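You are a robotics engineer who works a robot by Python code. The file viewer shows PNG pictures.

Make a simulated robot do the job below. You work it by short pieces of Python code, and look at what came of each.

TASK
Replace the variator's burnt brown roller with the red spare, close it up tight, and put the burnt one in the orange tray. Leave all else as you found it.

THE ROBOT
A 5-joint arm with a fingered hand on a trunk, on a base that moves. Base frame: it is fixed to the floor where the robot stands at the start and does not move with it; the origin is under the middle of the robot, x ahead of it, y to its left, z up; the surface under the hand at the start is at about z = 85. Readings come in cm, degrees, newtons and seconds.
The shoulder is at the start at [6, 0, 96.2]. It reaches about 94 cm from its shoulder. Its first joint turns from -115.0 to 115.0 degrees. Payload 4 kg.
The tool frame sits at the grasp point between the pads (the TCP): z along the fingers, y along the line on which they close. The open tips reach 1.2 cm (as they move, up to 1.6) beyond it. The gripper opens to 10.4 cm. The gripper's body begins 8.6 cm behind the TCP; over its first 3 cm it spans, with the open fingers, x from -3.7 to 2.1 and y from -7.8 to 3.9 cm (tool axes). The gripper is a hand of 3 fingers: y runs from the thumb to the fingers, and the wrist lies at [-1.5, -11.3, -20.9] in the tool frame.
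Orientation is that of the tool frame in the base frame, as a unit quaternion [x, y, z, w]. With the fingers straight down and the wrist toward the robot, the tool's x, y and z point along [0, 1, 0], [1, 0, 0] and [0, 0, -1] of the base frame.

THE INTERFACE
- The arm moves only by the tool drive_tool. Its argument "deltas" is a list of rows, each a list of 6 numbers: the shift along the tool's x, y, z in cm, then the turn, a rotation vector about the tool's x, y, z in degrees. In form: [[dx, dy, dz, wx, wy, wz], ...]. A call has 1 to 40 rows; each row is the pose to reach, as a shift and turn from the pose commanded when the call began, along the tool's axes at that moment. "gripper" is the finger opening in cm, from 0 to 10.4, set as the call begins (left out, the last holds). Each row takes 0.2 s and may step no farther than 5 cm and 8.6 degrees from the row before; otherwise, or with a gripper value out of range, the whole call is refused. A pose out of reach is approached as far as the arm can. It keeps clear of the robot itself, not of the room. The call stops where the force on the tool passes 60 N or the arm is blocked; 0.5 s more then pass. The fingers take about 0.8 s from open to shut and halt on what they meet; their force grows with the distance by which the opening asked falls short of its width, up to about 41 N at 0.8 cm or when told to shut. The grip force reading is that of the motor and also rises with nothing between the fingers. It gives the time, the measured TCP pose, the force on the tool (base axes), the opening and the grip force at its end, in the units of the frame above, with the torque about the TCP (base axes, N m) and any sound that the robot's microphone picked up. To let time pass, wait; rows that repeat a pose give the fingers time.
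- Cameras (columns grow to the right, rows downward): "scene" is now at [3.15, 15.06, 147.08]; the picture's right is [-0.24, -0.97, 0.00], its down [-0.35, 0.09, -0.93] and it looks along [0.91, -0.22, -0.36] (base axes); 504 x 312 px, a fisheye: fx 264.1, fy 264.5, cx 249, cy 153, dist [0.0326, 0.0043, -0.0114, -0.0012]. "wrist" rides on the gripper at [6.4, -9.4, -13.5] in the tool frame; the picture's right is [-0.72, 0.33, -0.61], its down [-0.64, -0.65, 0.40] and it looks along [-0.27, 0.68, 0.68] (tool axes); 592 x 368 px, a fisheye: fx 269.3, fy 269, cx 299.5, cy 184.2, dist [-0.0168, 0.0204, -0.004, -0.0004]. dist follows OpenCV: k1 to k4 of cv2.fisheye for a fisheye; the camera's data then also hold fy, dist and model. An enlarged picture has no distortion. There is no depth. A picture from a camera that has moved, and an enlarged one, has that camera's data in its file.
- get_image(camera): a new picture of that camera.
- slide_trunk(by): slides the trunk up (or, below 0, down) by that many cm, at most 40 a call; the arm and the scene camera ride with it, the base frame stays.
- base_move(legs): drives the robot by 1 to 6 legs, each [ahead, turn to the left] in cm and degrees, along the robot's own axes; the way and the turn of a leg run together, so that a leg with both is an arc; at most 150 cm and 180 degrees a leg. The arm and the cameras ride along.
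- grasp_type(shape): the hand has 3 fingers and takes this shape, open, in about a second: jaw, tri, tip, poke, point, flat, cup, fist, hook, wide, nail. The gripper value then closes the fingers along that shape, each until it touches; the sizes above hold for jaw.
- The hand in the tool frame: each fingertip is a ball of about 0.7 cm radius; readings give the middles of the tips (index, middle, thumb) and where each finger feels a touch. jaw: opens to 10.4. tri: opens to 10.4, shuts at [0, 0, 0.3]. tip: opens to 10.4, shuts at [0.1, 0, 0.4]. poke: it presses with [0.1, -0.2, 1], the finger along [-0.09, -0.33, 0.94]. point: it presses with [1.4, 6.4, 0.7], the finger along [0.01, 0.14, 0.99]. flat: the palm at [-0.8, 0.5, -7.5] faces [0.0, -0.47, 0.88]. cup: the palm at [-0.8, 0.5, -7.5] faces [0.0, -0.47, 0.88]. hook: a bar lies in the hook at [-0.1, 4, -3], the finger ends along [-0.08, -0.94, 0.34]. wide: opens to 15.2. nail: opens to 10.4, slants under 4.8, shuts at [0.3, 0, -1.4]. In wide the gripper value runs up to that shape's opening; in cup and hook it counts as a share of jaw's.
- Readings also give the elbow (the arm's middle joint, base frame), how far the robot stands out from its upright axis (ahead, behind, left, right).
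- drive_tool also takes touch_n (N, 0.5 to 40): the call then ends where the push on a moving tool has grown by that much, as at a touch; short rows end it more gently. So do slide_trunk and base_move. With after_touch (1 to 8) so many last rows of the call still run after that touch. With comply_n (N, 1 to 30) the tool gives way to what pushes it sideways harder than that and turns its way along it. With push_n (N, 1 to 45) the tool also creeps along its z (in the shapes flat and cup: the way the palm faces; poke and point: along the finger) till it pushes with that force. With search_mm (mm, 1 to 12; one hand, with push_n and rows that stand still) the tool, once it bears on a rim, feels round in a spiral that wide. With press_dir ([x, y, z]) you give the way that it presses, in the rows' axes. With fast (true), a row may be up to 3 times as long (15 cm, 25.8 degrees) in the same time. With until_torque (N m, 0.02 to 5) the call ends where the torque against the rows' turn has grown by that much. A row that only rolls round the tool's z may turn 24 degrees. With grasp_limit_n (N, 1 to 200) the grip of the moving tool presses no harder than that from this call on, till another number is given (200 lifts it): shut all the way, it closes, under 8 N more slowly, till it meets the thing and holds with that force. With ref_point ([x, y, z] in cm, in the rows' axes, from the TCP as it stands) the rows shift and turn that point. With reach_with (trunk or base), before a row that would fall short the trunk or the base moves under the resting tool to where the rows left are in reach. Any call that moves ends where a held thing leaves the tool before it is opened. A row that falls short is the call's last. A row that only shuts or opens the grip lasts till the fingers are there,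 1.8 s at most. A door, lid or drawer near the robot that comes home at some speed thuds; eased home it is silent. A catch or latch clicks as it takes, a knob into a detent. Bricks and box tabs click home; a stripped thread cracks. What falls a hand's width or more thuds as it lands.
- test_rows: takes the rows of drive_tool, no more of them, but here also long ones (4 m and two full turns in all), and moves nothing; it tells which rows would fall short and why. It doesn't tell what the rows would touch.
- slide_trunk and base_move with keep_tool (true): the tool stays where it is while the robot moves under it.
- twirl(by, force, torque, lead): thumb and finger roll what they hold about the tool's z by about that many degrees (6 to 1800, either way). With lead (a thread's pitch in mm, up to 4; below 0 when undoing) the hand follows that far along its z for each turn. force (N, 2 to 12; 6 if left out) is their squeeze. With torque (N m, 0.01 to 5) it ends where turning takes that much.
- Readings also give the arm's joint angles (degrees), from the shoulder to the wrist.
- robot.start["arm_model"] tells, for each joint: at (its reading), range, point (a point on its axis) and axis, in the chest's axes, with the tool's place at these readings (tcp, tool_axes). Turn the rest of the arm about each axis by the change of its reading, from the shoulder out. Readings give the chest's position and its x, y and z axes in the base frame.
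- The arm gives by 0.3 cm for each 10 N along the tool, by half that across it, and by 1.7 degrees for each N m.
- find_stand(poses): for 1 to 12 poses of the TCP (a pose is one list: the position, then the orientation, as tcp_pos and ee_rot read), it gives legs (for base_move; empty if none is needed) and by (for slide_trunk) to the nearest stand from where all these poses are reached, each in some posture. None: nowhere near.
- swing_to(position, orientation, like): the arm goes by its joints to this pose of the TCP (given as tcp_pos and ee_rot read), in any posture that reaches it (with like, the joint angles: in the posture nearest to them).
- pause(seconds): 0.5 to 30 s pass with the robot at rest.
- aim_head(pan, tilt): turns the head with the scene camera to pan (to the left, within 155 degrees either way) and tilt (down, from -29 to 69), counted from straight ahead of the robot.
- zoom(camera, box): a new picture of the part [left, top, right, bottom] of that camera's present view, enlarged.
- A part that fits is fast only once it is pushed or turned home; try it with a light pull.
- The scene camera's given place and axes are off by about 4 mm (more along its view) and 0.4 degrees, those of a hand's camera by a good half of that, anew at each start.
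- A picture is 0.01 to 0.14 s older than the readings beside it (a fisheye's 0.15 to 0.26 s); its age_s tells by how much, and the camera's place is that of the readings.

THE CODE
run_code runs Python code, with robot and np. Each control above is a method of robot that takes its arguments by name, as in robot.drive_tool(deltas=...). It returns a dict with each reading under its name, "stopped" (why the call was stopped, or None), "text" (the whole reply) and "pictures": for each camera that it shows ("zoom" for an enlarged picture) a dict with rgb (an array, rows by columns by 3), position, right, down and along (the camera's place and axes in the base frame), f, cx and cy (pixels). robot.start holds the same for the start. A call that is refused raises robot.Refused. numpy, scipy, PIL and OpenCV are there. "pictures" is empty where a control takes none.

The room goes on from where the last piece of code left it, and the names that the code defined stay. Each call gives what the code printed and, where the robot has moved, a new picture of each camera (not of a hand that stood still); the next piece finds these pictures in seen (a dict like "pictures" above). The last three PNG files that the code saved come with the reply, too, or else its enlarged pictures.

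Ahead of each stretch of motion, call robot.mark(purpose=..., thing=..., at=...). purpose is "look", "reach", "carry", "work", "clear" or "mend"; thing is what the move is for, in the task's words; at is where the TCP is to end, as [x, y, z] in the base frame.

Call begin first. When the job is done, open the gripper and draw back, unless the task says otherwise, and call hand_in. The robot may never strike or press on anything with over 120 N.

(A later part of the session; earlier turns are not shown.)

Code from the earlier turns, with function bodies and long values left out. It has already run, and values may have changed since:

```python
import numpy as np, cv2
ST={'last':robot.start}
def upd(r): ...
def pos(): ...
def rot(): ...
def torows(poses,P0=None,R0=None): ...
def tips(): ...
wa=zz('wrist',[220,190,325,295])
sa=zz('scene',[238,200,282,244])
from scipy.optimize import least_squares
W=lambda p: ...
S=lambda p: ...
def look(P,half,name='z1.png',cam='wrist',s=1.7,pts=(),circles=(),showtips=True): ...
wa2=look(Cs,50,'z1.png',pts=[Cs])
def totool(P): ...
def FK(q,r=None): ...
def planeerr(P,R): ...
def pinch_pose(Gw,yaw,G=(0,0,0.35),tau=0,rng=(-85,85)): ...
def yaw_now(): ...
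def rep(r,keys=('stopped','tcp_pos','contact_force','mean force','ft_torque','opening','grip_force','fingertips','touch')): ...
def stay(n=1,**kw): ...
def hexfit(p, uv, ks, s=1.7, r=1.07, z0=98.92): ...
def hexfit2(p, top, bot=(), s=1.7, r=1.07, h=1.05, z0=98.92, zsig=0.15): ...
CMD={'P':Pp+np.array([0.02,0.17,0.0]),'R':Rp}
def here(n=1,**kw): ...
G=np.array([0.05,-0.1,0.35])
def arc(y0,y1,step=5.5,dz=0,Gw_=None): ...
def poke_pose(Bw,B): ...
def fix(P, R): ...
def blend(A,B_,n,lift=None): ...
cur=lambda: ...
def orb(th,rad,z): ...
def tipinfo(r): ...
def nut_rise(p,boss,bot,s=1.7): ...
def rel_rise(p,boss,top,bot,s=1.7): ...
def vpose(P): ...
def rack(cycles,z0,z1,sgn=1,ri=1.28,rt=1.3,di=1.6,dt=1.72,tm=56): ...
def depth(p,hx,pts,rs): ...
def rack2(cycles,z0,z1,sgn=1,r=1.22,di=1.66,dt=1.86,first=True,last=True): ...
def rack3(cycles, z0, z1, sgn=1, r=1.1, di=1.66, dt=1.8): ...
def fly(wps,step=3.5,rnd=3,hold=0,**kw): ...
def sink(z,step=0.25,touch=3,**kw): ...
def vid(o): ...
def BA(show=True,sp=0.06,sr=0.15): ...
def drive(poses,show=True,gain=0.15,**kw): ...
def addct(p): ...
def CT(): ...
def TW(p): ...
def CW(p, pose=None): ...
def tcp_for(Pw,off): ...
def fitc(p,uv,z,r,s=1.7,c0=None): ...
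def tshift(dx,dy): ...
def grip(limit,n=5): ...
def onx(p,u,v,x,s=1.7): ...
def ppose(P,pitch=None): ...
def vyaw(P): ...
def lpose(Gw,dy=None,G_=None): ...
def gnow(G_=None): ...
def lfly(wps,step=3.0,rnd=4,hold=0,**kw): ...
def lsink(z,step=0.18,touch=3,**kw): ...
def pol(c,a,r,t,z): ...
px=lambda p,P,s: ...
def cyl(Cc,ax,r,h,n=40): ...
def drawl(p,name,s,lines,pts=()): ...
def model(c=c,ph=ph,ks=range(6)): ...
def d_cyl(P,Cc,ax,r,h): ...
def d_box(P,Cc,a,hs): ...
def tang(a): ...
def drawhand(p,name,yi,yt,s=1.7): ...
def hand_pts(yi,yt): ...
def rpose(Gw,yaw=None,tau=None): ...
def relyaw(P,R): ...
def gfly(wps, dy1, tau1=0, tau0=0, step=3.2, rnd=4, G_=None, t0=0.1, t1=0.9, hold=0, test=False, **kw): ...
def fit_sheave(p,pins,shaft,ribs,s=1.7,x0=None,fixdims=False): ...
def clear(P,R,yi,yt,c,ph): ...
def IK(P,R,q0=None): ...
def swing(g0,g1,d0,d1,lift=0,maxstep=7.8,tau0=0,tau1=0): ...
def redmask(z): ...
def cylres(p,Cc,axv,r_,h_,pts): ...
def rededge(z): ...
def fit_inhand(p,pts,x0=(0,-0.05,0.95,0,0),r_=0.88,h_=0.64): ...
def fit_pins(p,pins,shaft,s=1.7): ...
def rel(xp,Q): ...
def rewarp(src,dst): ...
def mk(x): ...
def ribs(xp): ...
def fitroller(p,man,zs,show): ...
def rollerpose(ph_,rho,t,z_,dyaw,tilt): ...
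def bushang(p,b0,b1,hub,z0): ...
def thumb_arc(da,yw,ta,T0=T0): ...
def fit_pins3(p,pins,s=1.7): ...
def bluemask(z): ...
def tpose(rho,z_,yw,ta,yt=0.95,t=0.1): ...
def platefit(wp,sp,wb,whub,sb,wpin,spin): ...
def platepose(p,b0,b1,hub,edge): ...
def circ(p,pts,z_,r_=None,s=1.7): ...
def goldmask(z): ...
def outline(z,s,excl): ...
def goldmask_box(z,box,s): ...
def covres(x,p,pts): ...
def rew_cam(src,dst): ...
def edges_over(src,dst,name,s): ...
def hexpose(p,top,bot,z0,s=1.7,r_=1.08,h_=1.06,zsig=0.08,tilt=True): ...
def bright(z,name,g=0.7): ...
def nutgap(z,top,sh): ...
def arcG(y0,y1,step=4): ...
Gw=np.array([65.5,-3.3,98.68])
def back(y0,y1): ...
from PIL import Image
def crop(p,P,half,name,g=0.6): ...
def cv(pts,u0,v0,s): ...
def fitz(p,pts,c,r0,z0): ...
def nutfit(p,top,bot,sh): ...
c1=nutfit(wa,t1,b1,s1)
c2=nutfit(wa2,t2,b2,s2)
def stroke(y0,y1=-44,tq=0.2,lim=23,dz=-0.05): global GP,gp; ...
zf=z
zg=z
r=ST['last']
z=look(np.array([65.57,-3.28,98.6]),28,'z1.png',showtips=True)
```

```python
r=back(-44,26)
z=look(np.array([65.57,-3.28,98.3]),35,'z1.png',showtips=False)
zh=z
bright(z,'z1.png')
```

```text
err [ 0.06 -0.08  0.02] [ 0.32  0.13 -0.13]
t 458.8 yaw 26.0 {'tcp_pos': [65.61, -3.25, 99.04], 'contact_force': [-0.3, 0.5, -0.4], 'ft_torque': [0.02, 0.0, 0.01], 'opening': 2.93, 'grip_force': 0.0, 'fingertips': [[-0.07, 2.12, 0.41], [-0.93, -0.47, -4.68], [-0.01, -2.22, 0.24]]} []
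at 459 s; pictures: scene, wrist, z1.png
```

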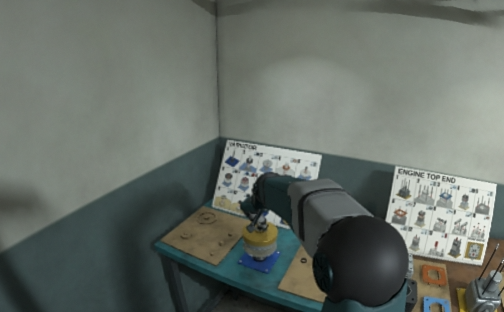

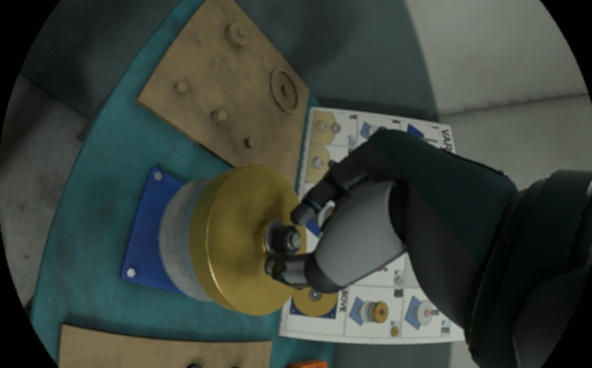

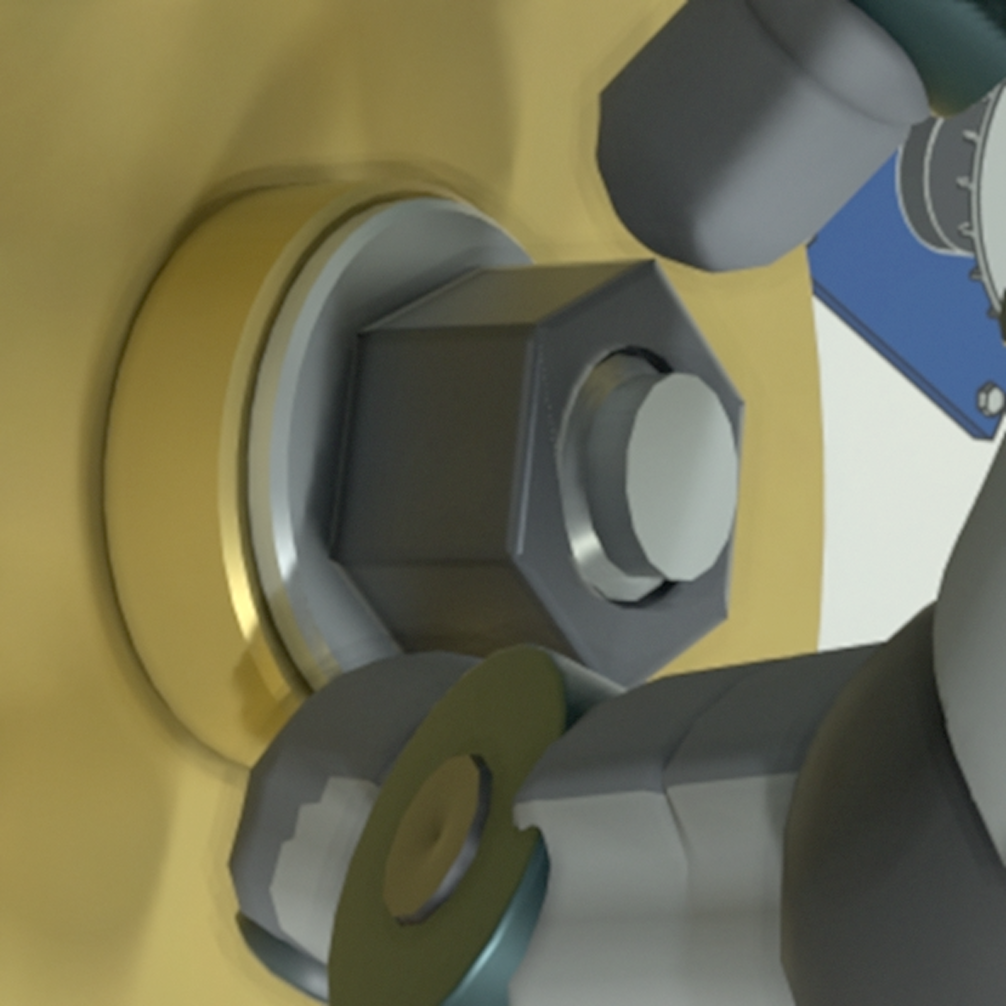

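```python
s5=[(680,373),(720,400),(738,480),(720,552),(683,581),(644,552),(626,478),(642,402)]
c5=nutfit(zh,[(656,259,0),(745,403,-1),(727,617,-2),(514,558,2),(533,324,1)],[(358,332,1),(335,560,2)],s5)
s6=[(622,373),(668,402),(690,485),(672,553),(630,581),(585,552),(561,470),(578,400)]
c6=nutfit(zg,[(587,261,0),(702,399,-1),(701,611,-2),(456,576,2),(456,341,1)],[(297,366,1),(289,592,2)],s6)
s7=[(637,365),(684,393),(706,478),(688,545),(645,574),(601,545),(577,462),(594,392)]
c7=nutfit(zf,[(610,255,0),(721,393,-1),(718,609,-2),(474,561,2),(481,326,1)],[(317,352,1),(304,580,2)],s7)
for zt in (97.75,97.8,97.85):
    print(zt,circ(W(zh),[(440,205),(370,235),(300,335),(272,460),(283,560),(320,640)],zt,1.26),c5)
```

```text
top 98.883 bottom 97.814 ang 55.1 r 1.104 res 4.7
top 98.899 bottom 97.842 ang 50.2 r -1.090 res 5.7
top 98.923 bottom 97.850 ang 48.5 r -1.085 res 4.3
97.75 (array([65.68, -3.15]), np.float64(0.029)) [65.78 -3.29]
97.8 (array([65.62, -3.13]), np.float64(0.029)) [65.78 -3.29]
97.85 (array([65.57, -3.11]), np.float64(0.03)) [65.78 -3.29]
at 459 s; pictures: none, as the robot has not moved
```

```python
robot.mark(purpose='work',thing='nut',at=[65.57,-3.2,98.95])
P,R,_=pinch_pose(Gw+np.array([0.02,0.03,-0.06]),25,G)
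r=drive([(P,R)]*4,gain=0,gripper=0,grasp_limit_n=22)
if r['grip_force']<18: r=here(2)
for t in r['touch']:
    if t is not None: print('touch',pos()+rot().apply(t))
print(tips())
z=look(np.array([65.57,-3.28,98.3]),35,'z1.png',showtips=False); bright(z,'z1.png')
```

```text
err [ 0.11  0.06 -0.01] [ 0.1   0.01 -0.11]
t 460.0 yaw 25.1 {'tcp_pos': [65.68, -3.09, 98.95], 'contact_force': [0.9, -0.3, 0.6], 'mean force': [0.24, 0.26, 0.53], 'ft_torque': [0.0, -0.01, 0.02], 'opening': 1.59, 'grip_force': 21.6, 'fingertips': [[0.05, 1.15, 0.33], [-1.0, -0.48, -4.94], [-0.01, -1.7, 0.32]], 'touch': [[0.11, 0.71, 0.38], None, [-0.02, -1.16, 0.37]]} []
touch [66.34 -2.83 98.56]
touch [64.7  -3.73 98.62]
[[ 66.76  -2.68  98.62]
 [ 64.84  -2.39 103.89]
 [ 64.2   -3.93  98.66]]
at 460 s; pictures: scene, wrist, z1.png
```

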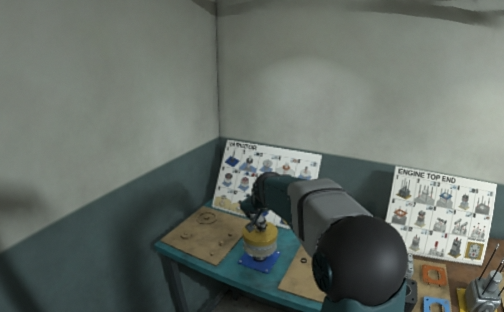

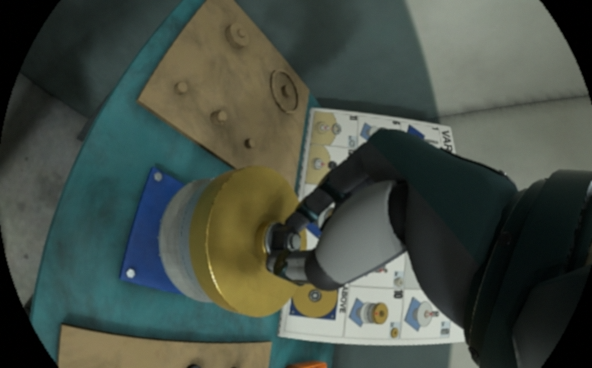

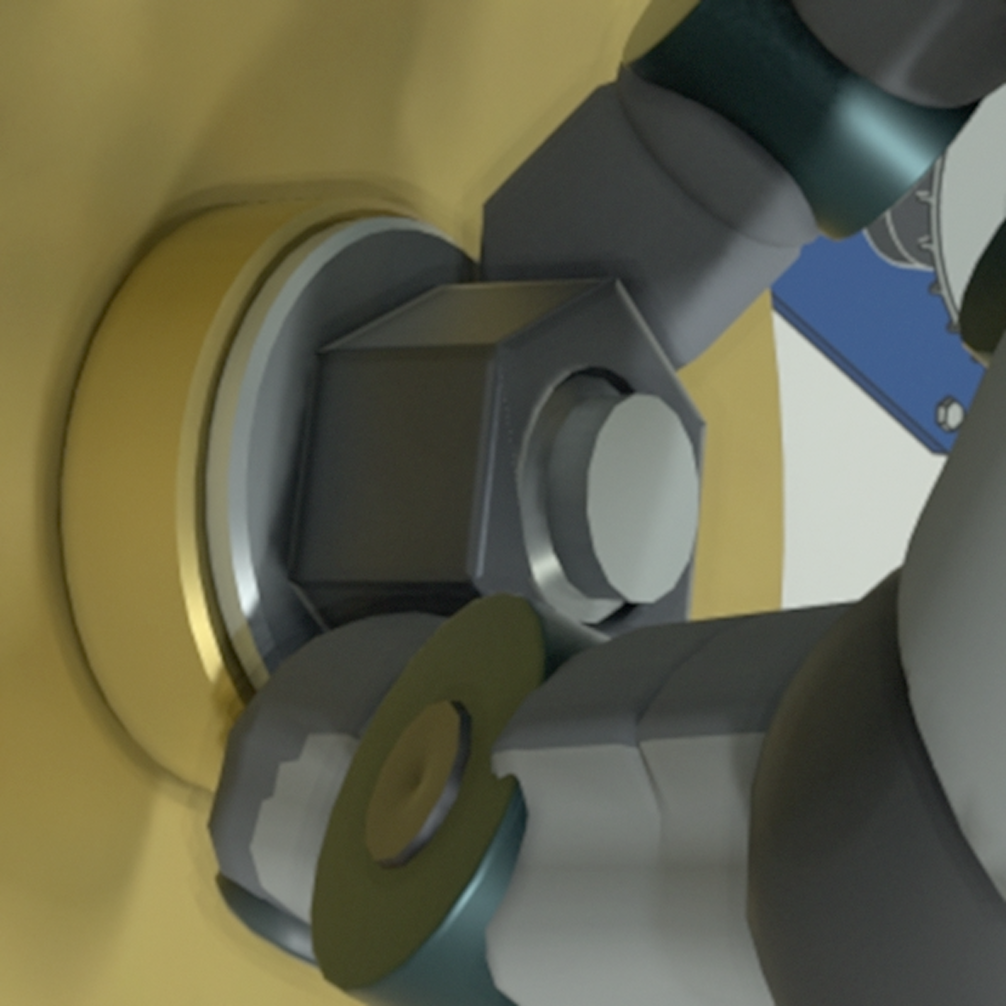

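```python
ft=np.array(r['fingertips']); mid=(ft[0]+ft[2])/2
GP=np.array([0.08,mid[1],0.32]); gp=gnow(GP); print(gp)
y=25
for y1 in (13,1,-11):
    r=drive(arcG(y,y1),gain=0,until_torque=0.3); y=y1
    if r['stopped'] or abs(r['ft_torque'][2])>0.12: break
z=look(np.array([65.57,-3.28,98.5]),35,'z1.png',showtips=False); bright(z,'z1.png')
```

```text
[65.34 -3.31 98.64]
   err [ 0.24  0.14 -0.1 ] [-0.12  0.16  0.03]
t 461.0 yaw 13.0 {'tcp_pos': [65.85, -3.11, 98.87], 'contact_force': [-1.4, -0.5, -1.1], 'ft_torque': [0.0, -0.01, 0.03], 'opening': 1.32, 'grip_force': 22.1, 'fingertips': [[0.16, 0.97, 0.29], [-0.83, -0.4, -5.75], [-0.15, -1.71, 0.28]], 'touch': [[0.08, 0.69, 0.27], None, [-0.1, -1.21, 0.33]]} []
   err [0.16 0.09 0.05] [-0.29  0.06  0.12]
t 462.0 yaw 0.9 {'tcp_pos': [65.78, -3.27, 99.01], 'contact_force': [1.9, 1.8, -0.7], 'ft_torque': [-0.01, -0.02, 0.05], 'opening': 1.32, 'grip_force': 22.7, 'fingertips': [[0.06, 0.98, 0.2], [-0.82, -0.29, -5.7], [-0.15, -1.71, 0.28]], 'touch': [[0.11, 0.73, 0.37], None, [-0.06, -1.24, 0.29]]} []
   err [0.16 0.16 0.05] [ 0.1  -0.03 -0.11]
t 463.0 yaw -10.9 {'tcp_pos': [65.75, -3.3, 99.0], 'contact_force': [2.7, -0.4, -0.3], 'ft_torque': [-0.06, 0.0, 0.05], 'opening': 1.32, 'grip_force': 21.6, 'fingertips': [[0.06, 0.98, 0.2], [-0.82, -0.29, -5.7], [-0.23, -1.59, 0.25]], 'touch': [[-0.02, 0.69, 0.36], None, [-0.11, -1.17, 0.29]]} []
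at 463 s; pictures: scene, wrist, z1.png
```

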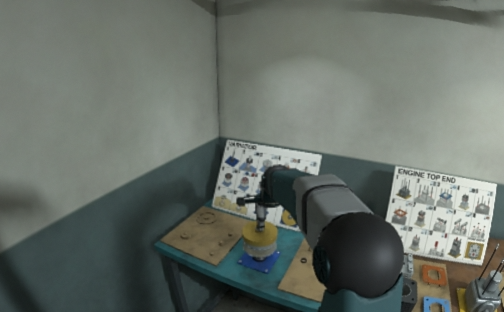

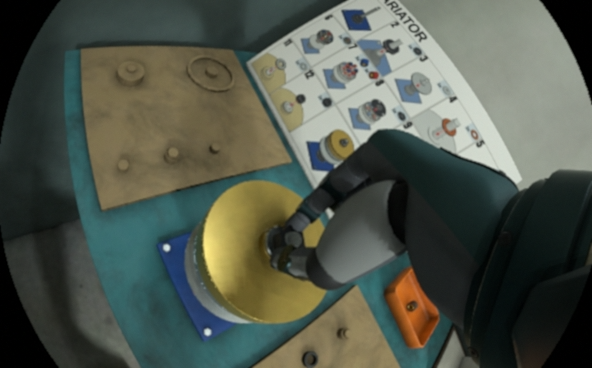

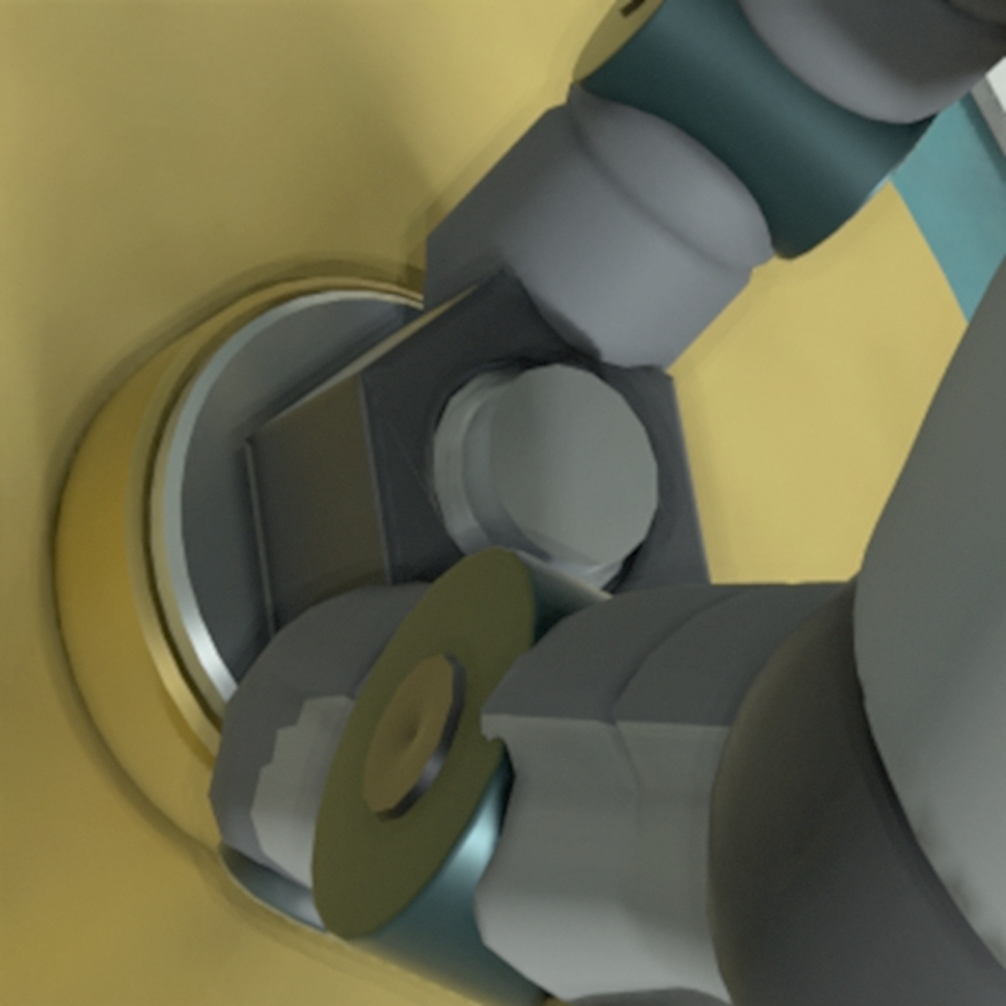

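```python
for y1 in (-22,-33,-44):
    r=drive(arcG(y,y1),gain=0,until_torque=0.3); y=y1
    if r['stopped'] or abs(r['ft_torque'][2])>0.12: break
z=look(np.array([65.57,-3.28,98.5]),35,'z1.png',showtips=False); bright(z,'z1.png')
```

```text
err [0.19 0.29 0.02] [ 0.13 -0.03 -0.1 ]
t 463.9 yaw -21.9 {'tcp_pos': [65.73, -3.26, 98.95], 'contact_force': [2.3, -0.8, -0.8], 'ft_torque': [-0.02, -0.06, 0.1], 'opening': 1.31, 'grip_force': 21.5, 'fingertips': [[0.1, 1.2, 0.46], [-0.82, -0.29, -5.7], [-0.23, -1.59, 0.25]], 'touch': [[0.02, 0.82, 0.34], None, [-0.11, -1.09, 0.2]]} []
   err [0.24 0.39 0.08] [-0.09  0.17 -0.22]
t 464.9 yaw -32.8 {'tcp_pos': [65.71, -3.23, 98.98], 'contact_force': [1.0, 1.4, 0.7], 'ft_torque': [-0.01, 0.03, 0.19], 'opening': 1.32, 'grip_force': 22.0, 'fingertips': [[0.1, 1.2, 0.46], [-0.82, -0.29, -5.7], [-0.36, -1.46, 0.17]], 'touch': [[-0.07, 0.86, 0.26], None, [-0.26, -1.09, 0.34]]} []
at 465 s; pictures: scene, wrist, z1.png
```

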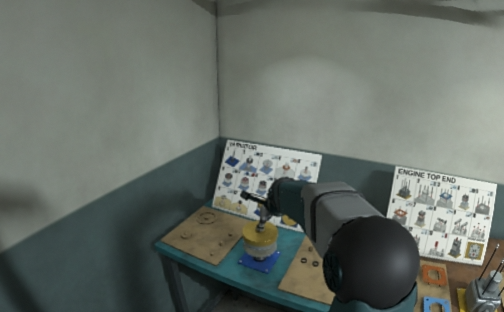

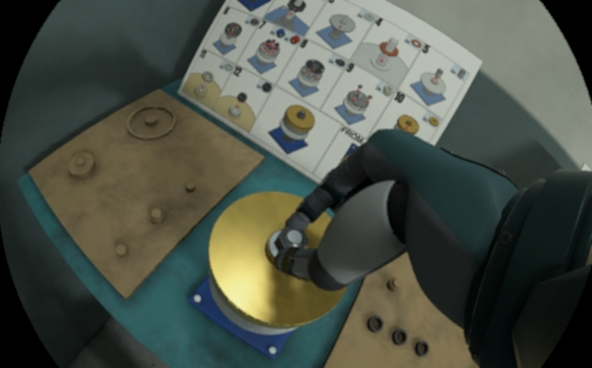

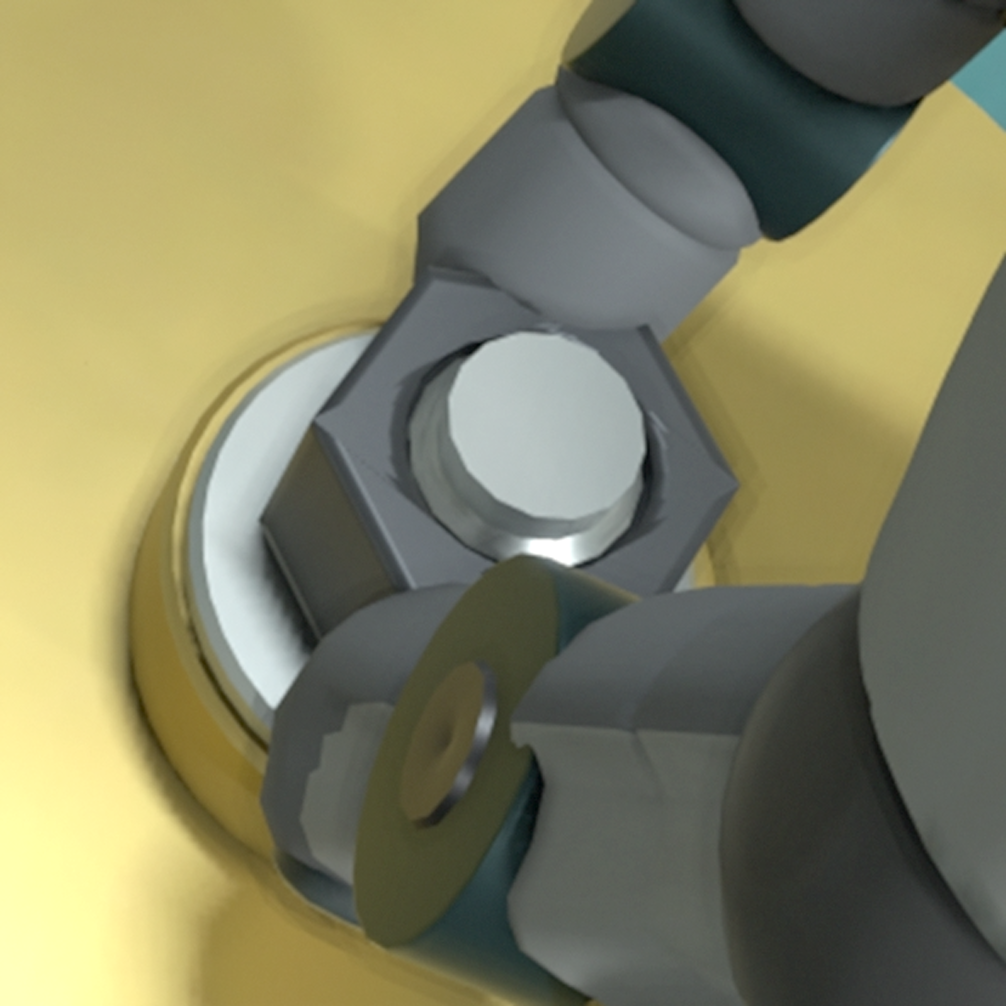

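```python
s8=[(545,331),(615,358),(646,432),(622,497),(552,521),(478,492),(448,420),(474,352)]
x=nutgap(z,[(430,274,0),(645,325,-1),(739,486,-2),(408,590,2),(316,423,1)],s8)
r=drive(arcG(y,-42,3),gain=0,until_torque=0.25); y=-42
r=upd(robot.pause(seconds=0.5)); print(r['ft_torque'],r['contact_force'],r['fingertips'])
z=look(np.array([65.57,-3.28,98.5]),35,'z1.png',showtips=False); bright(z,'z1.png')
```

```text
nut top above shaft end -0.313  corners at 14.7  r 1.041  res 15.5  shaft [65.57 -3.24]
   err [0.08 0.4  0.02] [ 0.13 -0.02 -0.35]
t 466.0 yaw -41.6 {'tcp_pos': [65.47, -3.27, 98.89], 'contact_force': [4.8, -1.0, 2.2], 'ft_torque': [-0.04, 0.02, 0.37], 'opening': 1.28, 'grip_force': 21.8, 'fingertips': [[0.04, 1.23, 0.37], [-0.82, -0.29, -5.7], [-0.57, -1.47, 0.22]], 'touch': [[-0.1, 1.01, 0.34], None, [-0.26, -1.06, 0.29]]} []
[-0.04, 0.05, 0.34] [4.2, -2.3, 2.3] [[0.04, 1.23, 0.37], [-0.82, -0.29, -5.7], [-0.57, -1.47, 0.22]]
at 466 s; pictures: scene, wrist, z1.png
```

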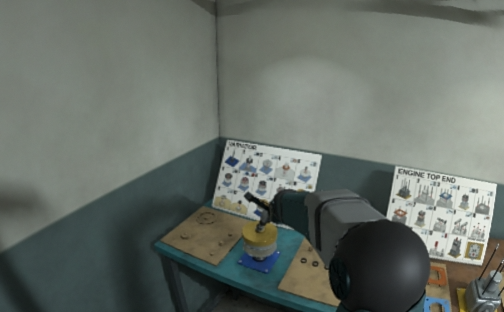

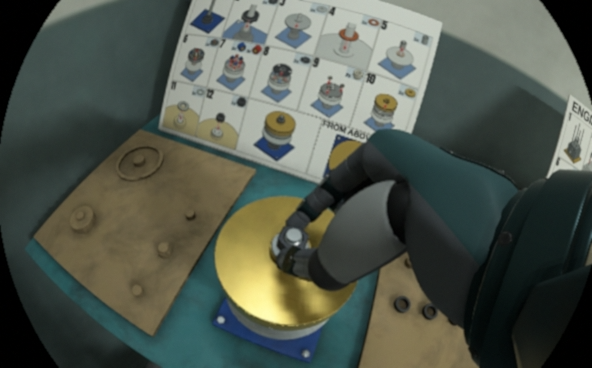

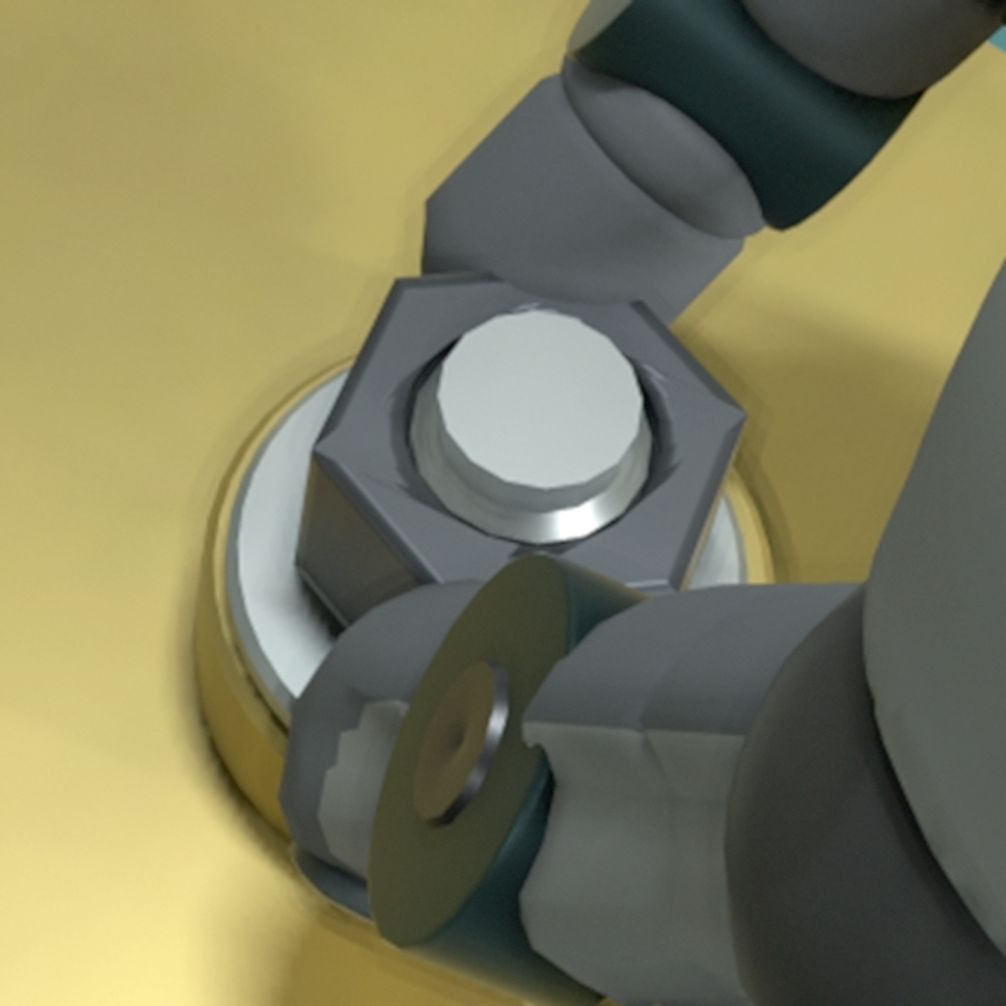

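```python
s9=[(540,309),(612,335),(644,405),(618,465),(545,489),(470,463),(439,398),(466,333)]
x=nutgap(z,[(396,278,0),(641,302,-1),(746,414,-2),(681,589,3),(313,452,1)],s9)
print(ST['last']['text'])
```

```text
nut top above shaft end -0.353  corners at 16.0  r 1.082  res 28.8  shaft [65.63 -3.38]
t: 466.5
tcp_pos: [65.46, -3.24, 98.89]
ee_rot: [0.877, 0.394, 0.251, -0.112]
contact_force: [4.2, -2.3, 2.3]
mean force: [3.85, -1.81, 2.18]
ft_torque: [-0.04, 0.05, 0.34]
opening: 1.28
grip_force: 21.7
shape: tip
fingertips: [[0.04, 1.23, 0.37], [-0.82, -0.29, -5.7], [-0.57, -1.47, 0.22]]
touch: [[-0.09, 0.99, 0.36], -, [-0.32, -1.14, 0.29]]
joint angles: [6.6, 10.5, 0.0, 106.8, 0.0, 15.3, 45.9]
elbow: [15.56, -0.98, 128.73]
trunk travel left (down, up): [-47.5, 51.5]
robot x, y, heading: [-0.04, -0.42, 0.1]
stands out: [68.2, 28.6, 32.6, 32.6]
chest position: [-0.03, -0.08, 96.18]
chest axes: [[1.0, -0.0002, -0.0003], [0.0002, 1.0, 0.0002], [0.0003, -0.0002, 1.0]]
head pan, tilt: [-13.7, 21.1]
at 466 s; pictures: none, as the robot has not moved
```

```python
x=nutgap(z,[(396,278,0),(746,414,-2),(681,589,3),(313,452,1)],s9)
zi=z
```

```text
nut top above shaft end -0.306  corners at 18.8  r -1.095  res 2.7  shaft [65.63 -3.38]
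at 466 s; pictures: none, as the robot has not moved
```

```python
def ring(c,r,z_,n=90): 
    a=np.linspace(0,2*np.pi,n,endpoint=False); return np.c_[c[0]+r*np.cos(a),c[1]+r*np.sin(a),np.full(n,z_)]
from PIL import ImageDraw
def over(p,c,name,s=1.7):
    im=Image.fromarray((np.clip(p['rgb']/255,0,1)**0.6*255).astype(np.uint8)).resize((int(592*s),int(592*s)),Image.BICUBIC); d=ImageDraw.Draw(im)
    for r_,z_,col in ((1.57,96.85,'red'),(1.57,97.5,'blue'),(0.515,99.17,'red')):
        for u,v in px(W(p),ring(c,r_,z_),s): d.ellipse([u-1,v-1,u+1,v+1],fill=col)
    im.save(name)
over(wa2,c2,'z1.png'); over(zh,c5,'z2.png'); over(wa,c1,'z3.png')
```

```text
at 466 s; pictures: z1.png, z2.png, z3.png
```

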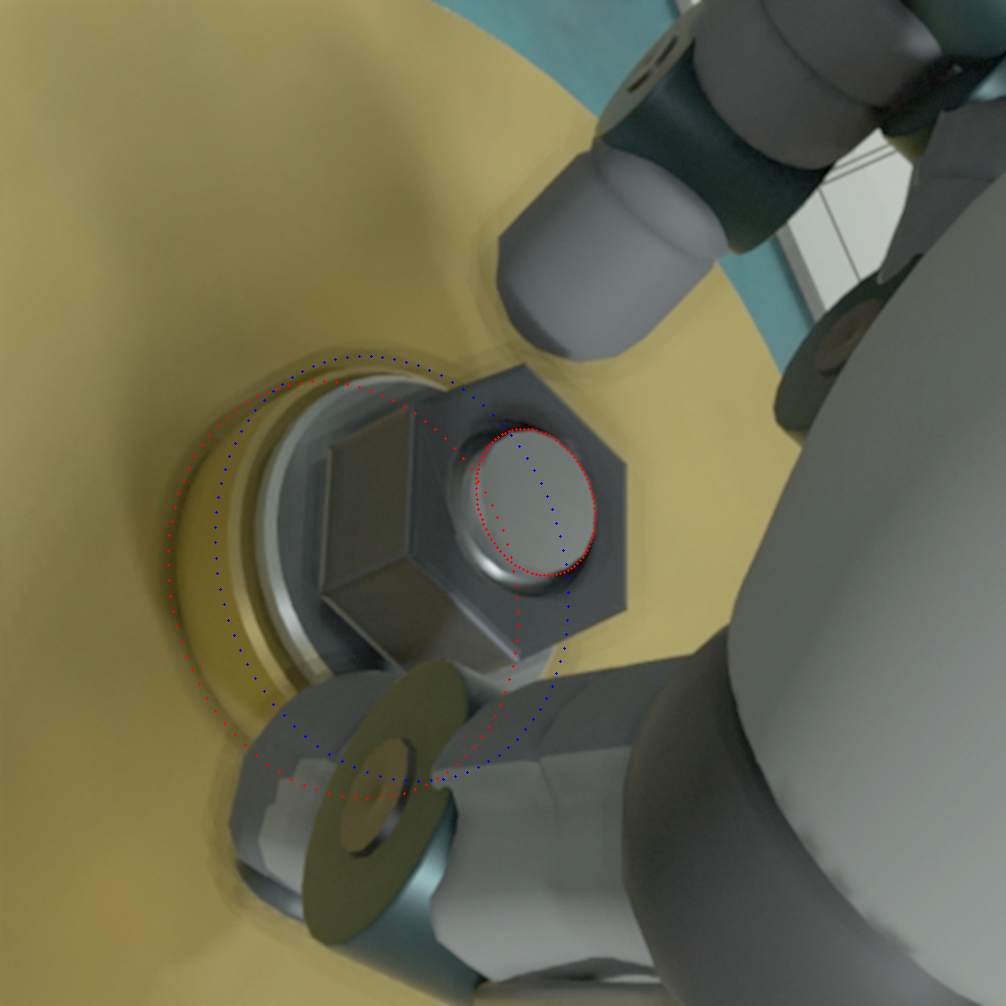

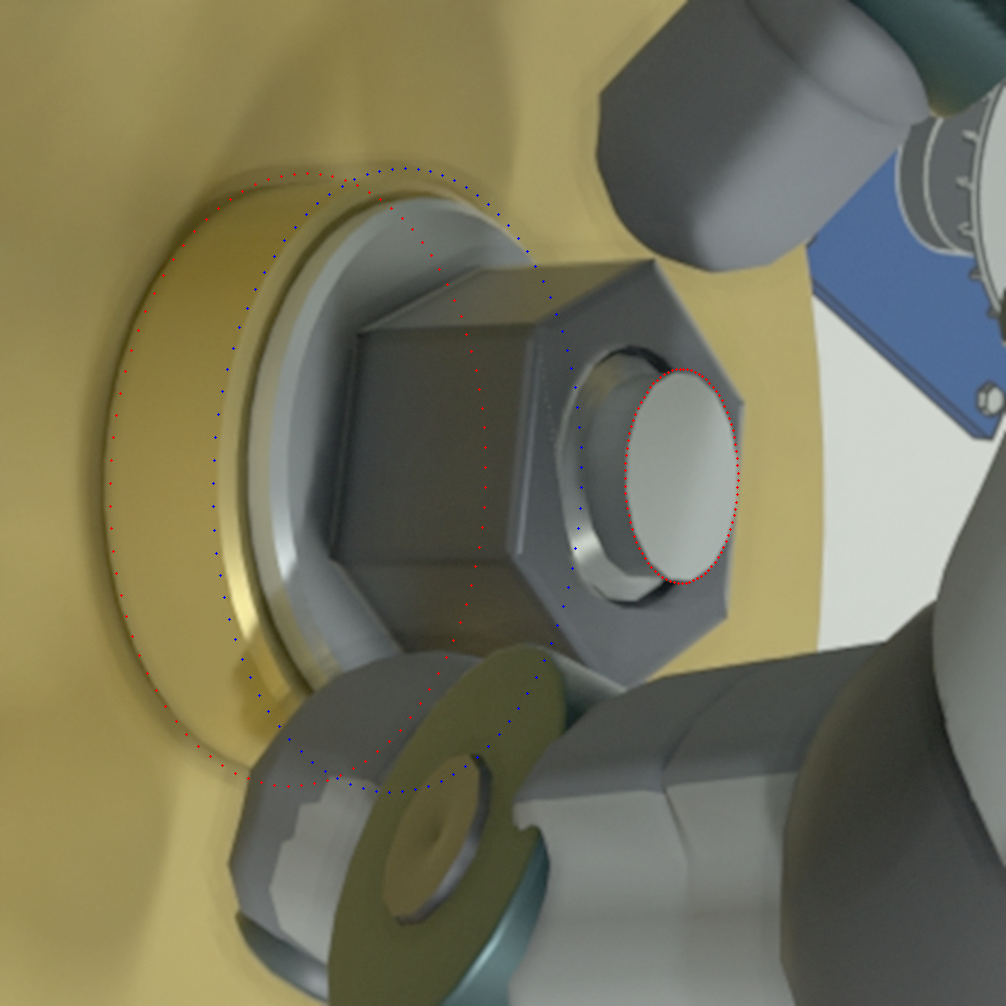

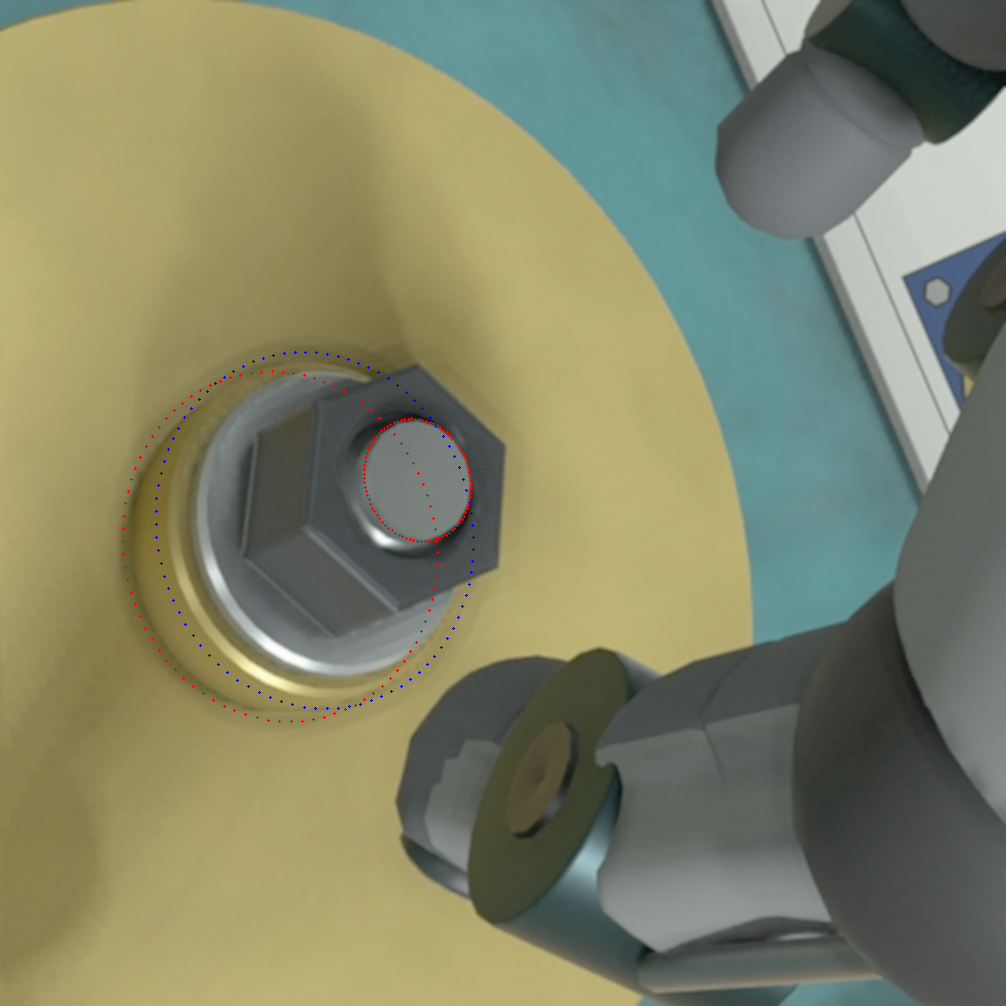

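```python
import copy
Rn,Pn=rot(),pos()
def repose(p,P1,R1):
    q=dict(p); dR=R1*Rn.inv()
    q['position']=P1+dR.apply(np.array(p['position'])-Pn)
    for k in ('right','down','along'): q[k]=dR.apply(np.array(p[k]))
    return q
def hexfit(p,top):
    p=W(p)
    def f(x):
        Q=np.array([[x[0]+x[3]*np.cos(np.radians(x[2]+60*k)),x[1]+x[3]*np.sin(np.radians(x[2]+60*k)),98.87] for u,v,k in top])
        return (px(p,Q,1.7)-np.array([t[:2] for t in top])).ravel()
    o=min((least_squares(f,[65.57,-3.28,a_,1.08]) for a_ in range(0,360,60)),key=lambda o:o.cost)
    print('ang %.1f r %.3f res %.1f'%(o.x[2]%60,o.x[3],np.abs(o.fun).max()),o.x[:2])
hexfit(zi,[(396,278,0),(746,414,-2),(681,589,3),(313,452,1)])
P1,R1,_=pinch_pose(gp,-32.8,GP); hexfit(repose(zi,np.array([65.71,-3.23,98.98]),R1),[(430,274,0),(739,486,-2),(408,590,2),(316,423,1)])
P1,R1,_=pinch_pose(gp,-10.9,GP); hexfit(repose(zi,np.array([65.75,-3.3,99.0]),R1),[(505,267,0),(672,374,-1),(362,373,1)])
```

```text
ang 18.8 r 1.095 res 2.7 [65.63 -3.38]
ang 16.0 r -1.060 res 13.9 [65.84 -3.32]
ang 25.1 r 1.089 res 2.0 [65.8 -3.5]
at 466 s; pictures: none, as the robot has not moved
```

```python
P1,R1,_=pinch_pose(gp,-32.8,GP); hexfit(repose(zi,np.array([65.71,-3.23,98.98]),R1),[(430,274,0),(739,486,-2),(316,423,1)])
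```

```text
ang 17.6 r 1.087 res 1.0 [65.81 -3.34]
at 466 s; pictures: none, as the robot has not moved
```

```python
end=np.array([52.0,-12.0,112.0])
robot.mark(purpose='clear',thing='nut',at=[float(v) for v in end])
g0=gnow(GP)
try: ye=float(vyaw(end))
except Exception as e: print(e); ye=None
print('end yaw',ye)
pts=[g0+np.array(d) for d in ([0,0,0.7],[0,0,1.8],[-0.3,-0.2,3.3],[-1.2,-0.8,5.0])]
a=pts[-1]
for t in (0.16,0.34,0.52,0.69,0.84,0.95,1.0): pts.append(a+(end-a)*t)
ys=np.interp(np.arange(len(pts)),[0,1,len(pts)-2,len(pts)-1],[-41.5,-39.5,ye-1,ye])
ps=[(CMD['P'],CMD['R'])]*3+[pinch_pose(p,y_,GP)[:2] for p,y_ in zip(pts,ys)]
rows=np.array(torows(ps,CMD['P'],CMD['R']))
st=[(np.linalg.norm(b[0]-a_[0]),np.degrees((a_[1].inv()*b[1]).magnitude())) for a_,b in zip(ps[:-1],ps[1:])]
print(np.round(st,1).tolist())
print(robot.test_rows(deltas=rows.tolist())['text'])
```

```text
end yaw -16.32488200687928
[[0.0, 0.0], [0.0, 0.0], [0.7, 0.8], [1.1, 3.1], [1.5, 4.3], [2.0, 4.5], [2.7, 4.8], [3.0, 4.7], [3.0, 4.6], [2.8, 4.4], [2.5, 4.3], [1.8, 4.0], [0.8, 1.5]]
every row is in reach
fingertips at the last pose, as now bent (base frame): [[53.5, -12.4, 111.9], [51.8, -12.7, 118.1], [50.7, -12.1, 112.1]]
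at 466 s; pictures: scene, wrist
```

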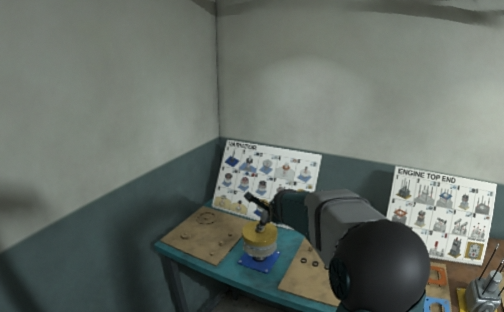

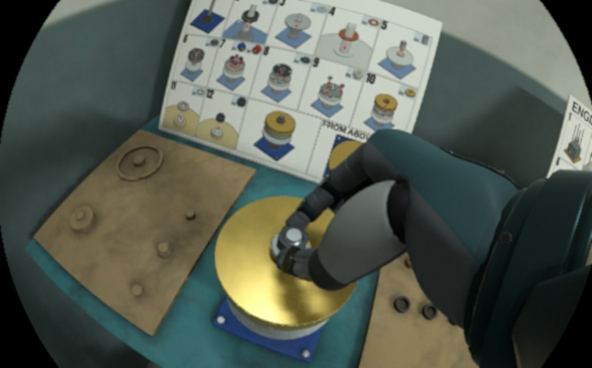

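```python
r=drive(ps,gain=0,gripper=6.0)
z=look(np.array([65.57,-3.28,96.5]),70,'z1.png',showtips=False)
zs=look(np.array([65.57,-3.28,93.5]),30,'z2.png',cam='scene',showtips=False)
for n in ('sa','sa2'):
    p=globals()[n]; print(n,p['position'],p['rgb'].shape,p['f'])
print(zs['position'],zs['f'])
```

```text
err [0.07 0.22 0.11] [0.02 0.24 0.1 ]
t 471.2 yaw -16.4 {'tcp_pos': [52.31, -11.93, 112.43], 'contact_force': [0.8, 0.2, -0.2], 'ft_torque': [-0.02, -0.01, 0.01], 'opening': 6.02, 'grip_force': 0.1, 'fingertips': [[0.0, 3.66, 0.37], [-0.91, -0.41, -4.7], [-0.02, -3.83, 0.3]]} []
sa [  3.17  15.07 147.08] (504, 504, 3) 1880.2
sa2 [  3.15  15.08 147.08] (504, 504, 3) 1880.2
[  3.16  15.07 147.08] 1880.2
at 471 s; pictures: scene, wrist, z1.png, z2.png
```

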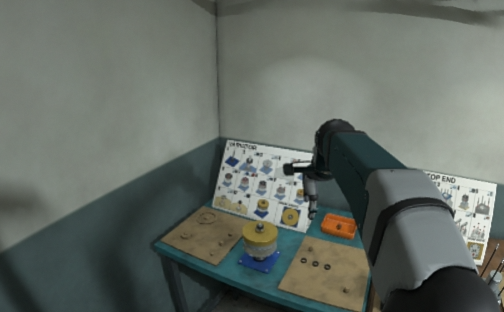

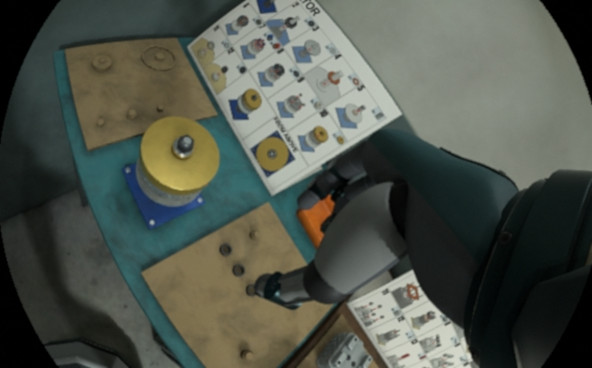

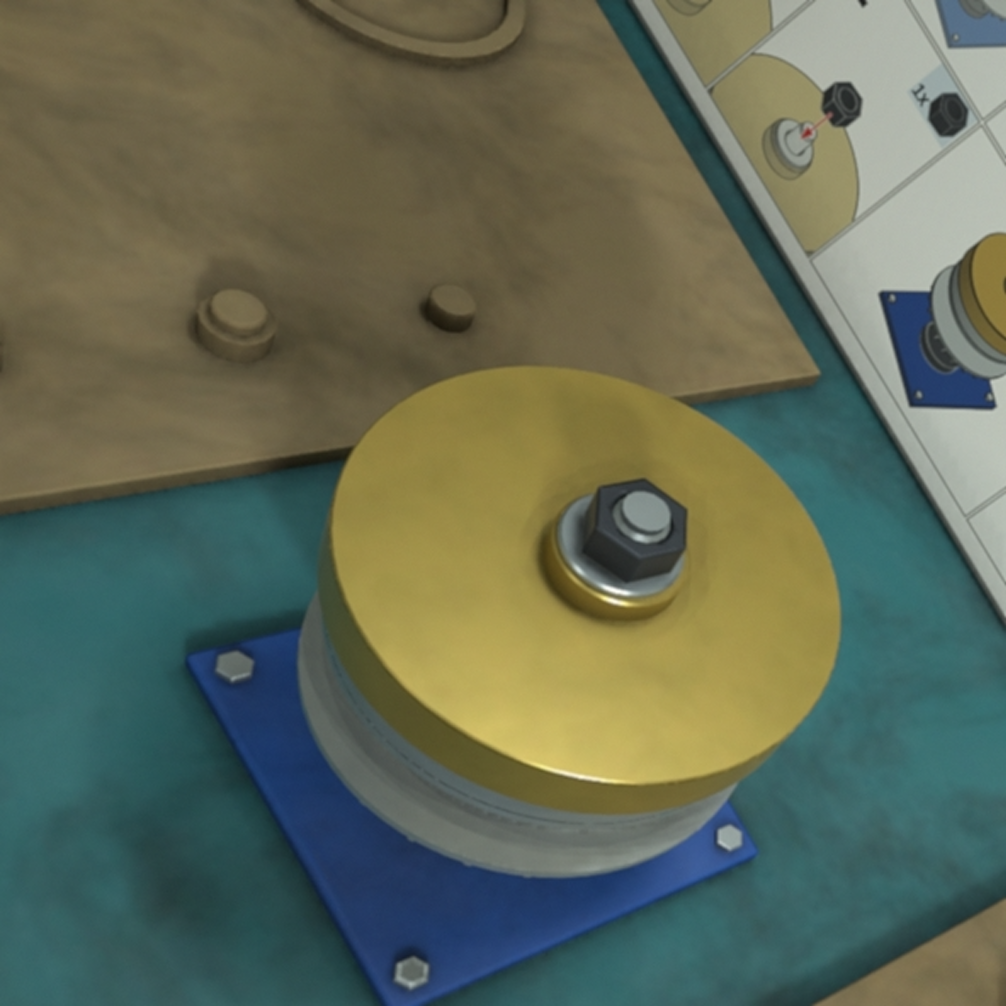

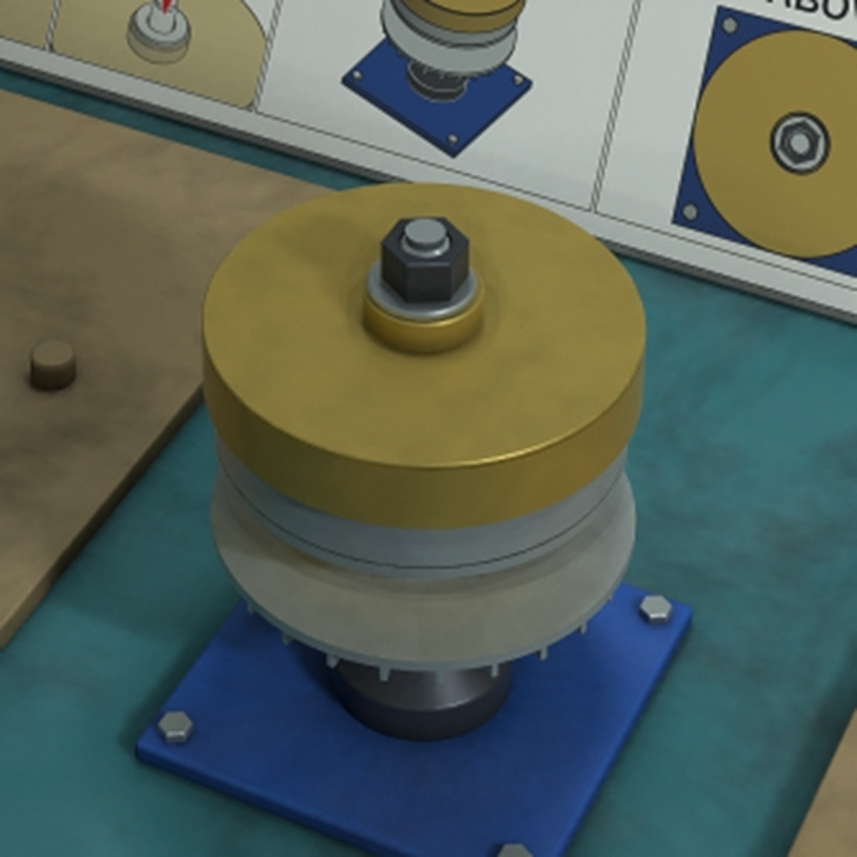

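```python
edges_over(sa,zs,'z1.png',2)
zt=look(np.array([68,-33,87]),45,'z2.png',cam='scene',showtips=False)
a=robot.start['pictures']['scene']['rgb']; b=robot.get_image(camera='scene')['pictures']['scene']['rgb']
im=np.vstack([a[120:,130:],b[120:,130:]])
Image.fromarray(im).resize((im.shape[1]*3,im.shape[0]*3),Image.BICUBIC).save('z3.png')
```

```text
at 471 s; pictures: z1.png, z2.png, z3.png
```

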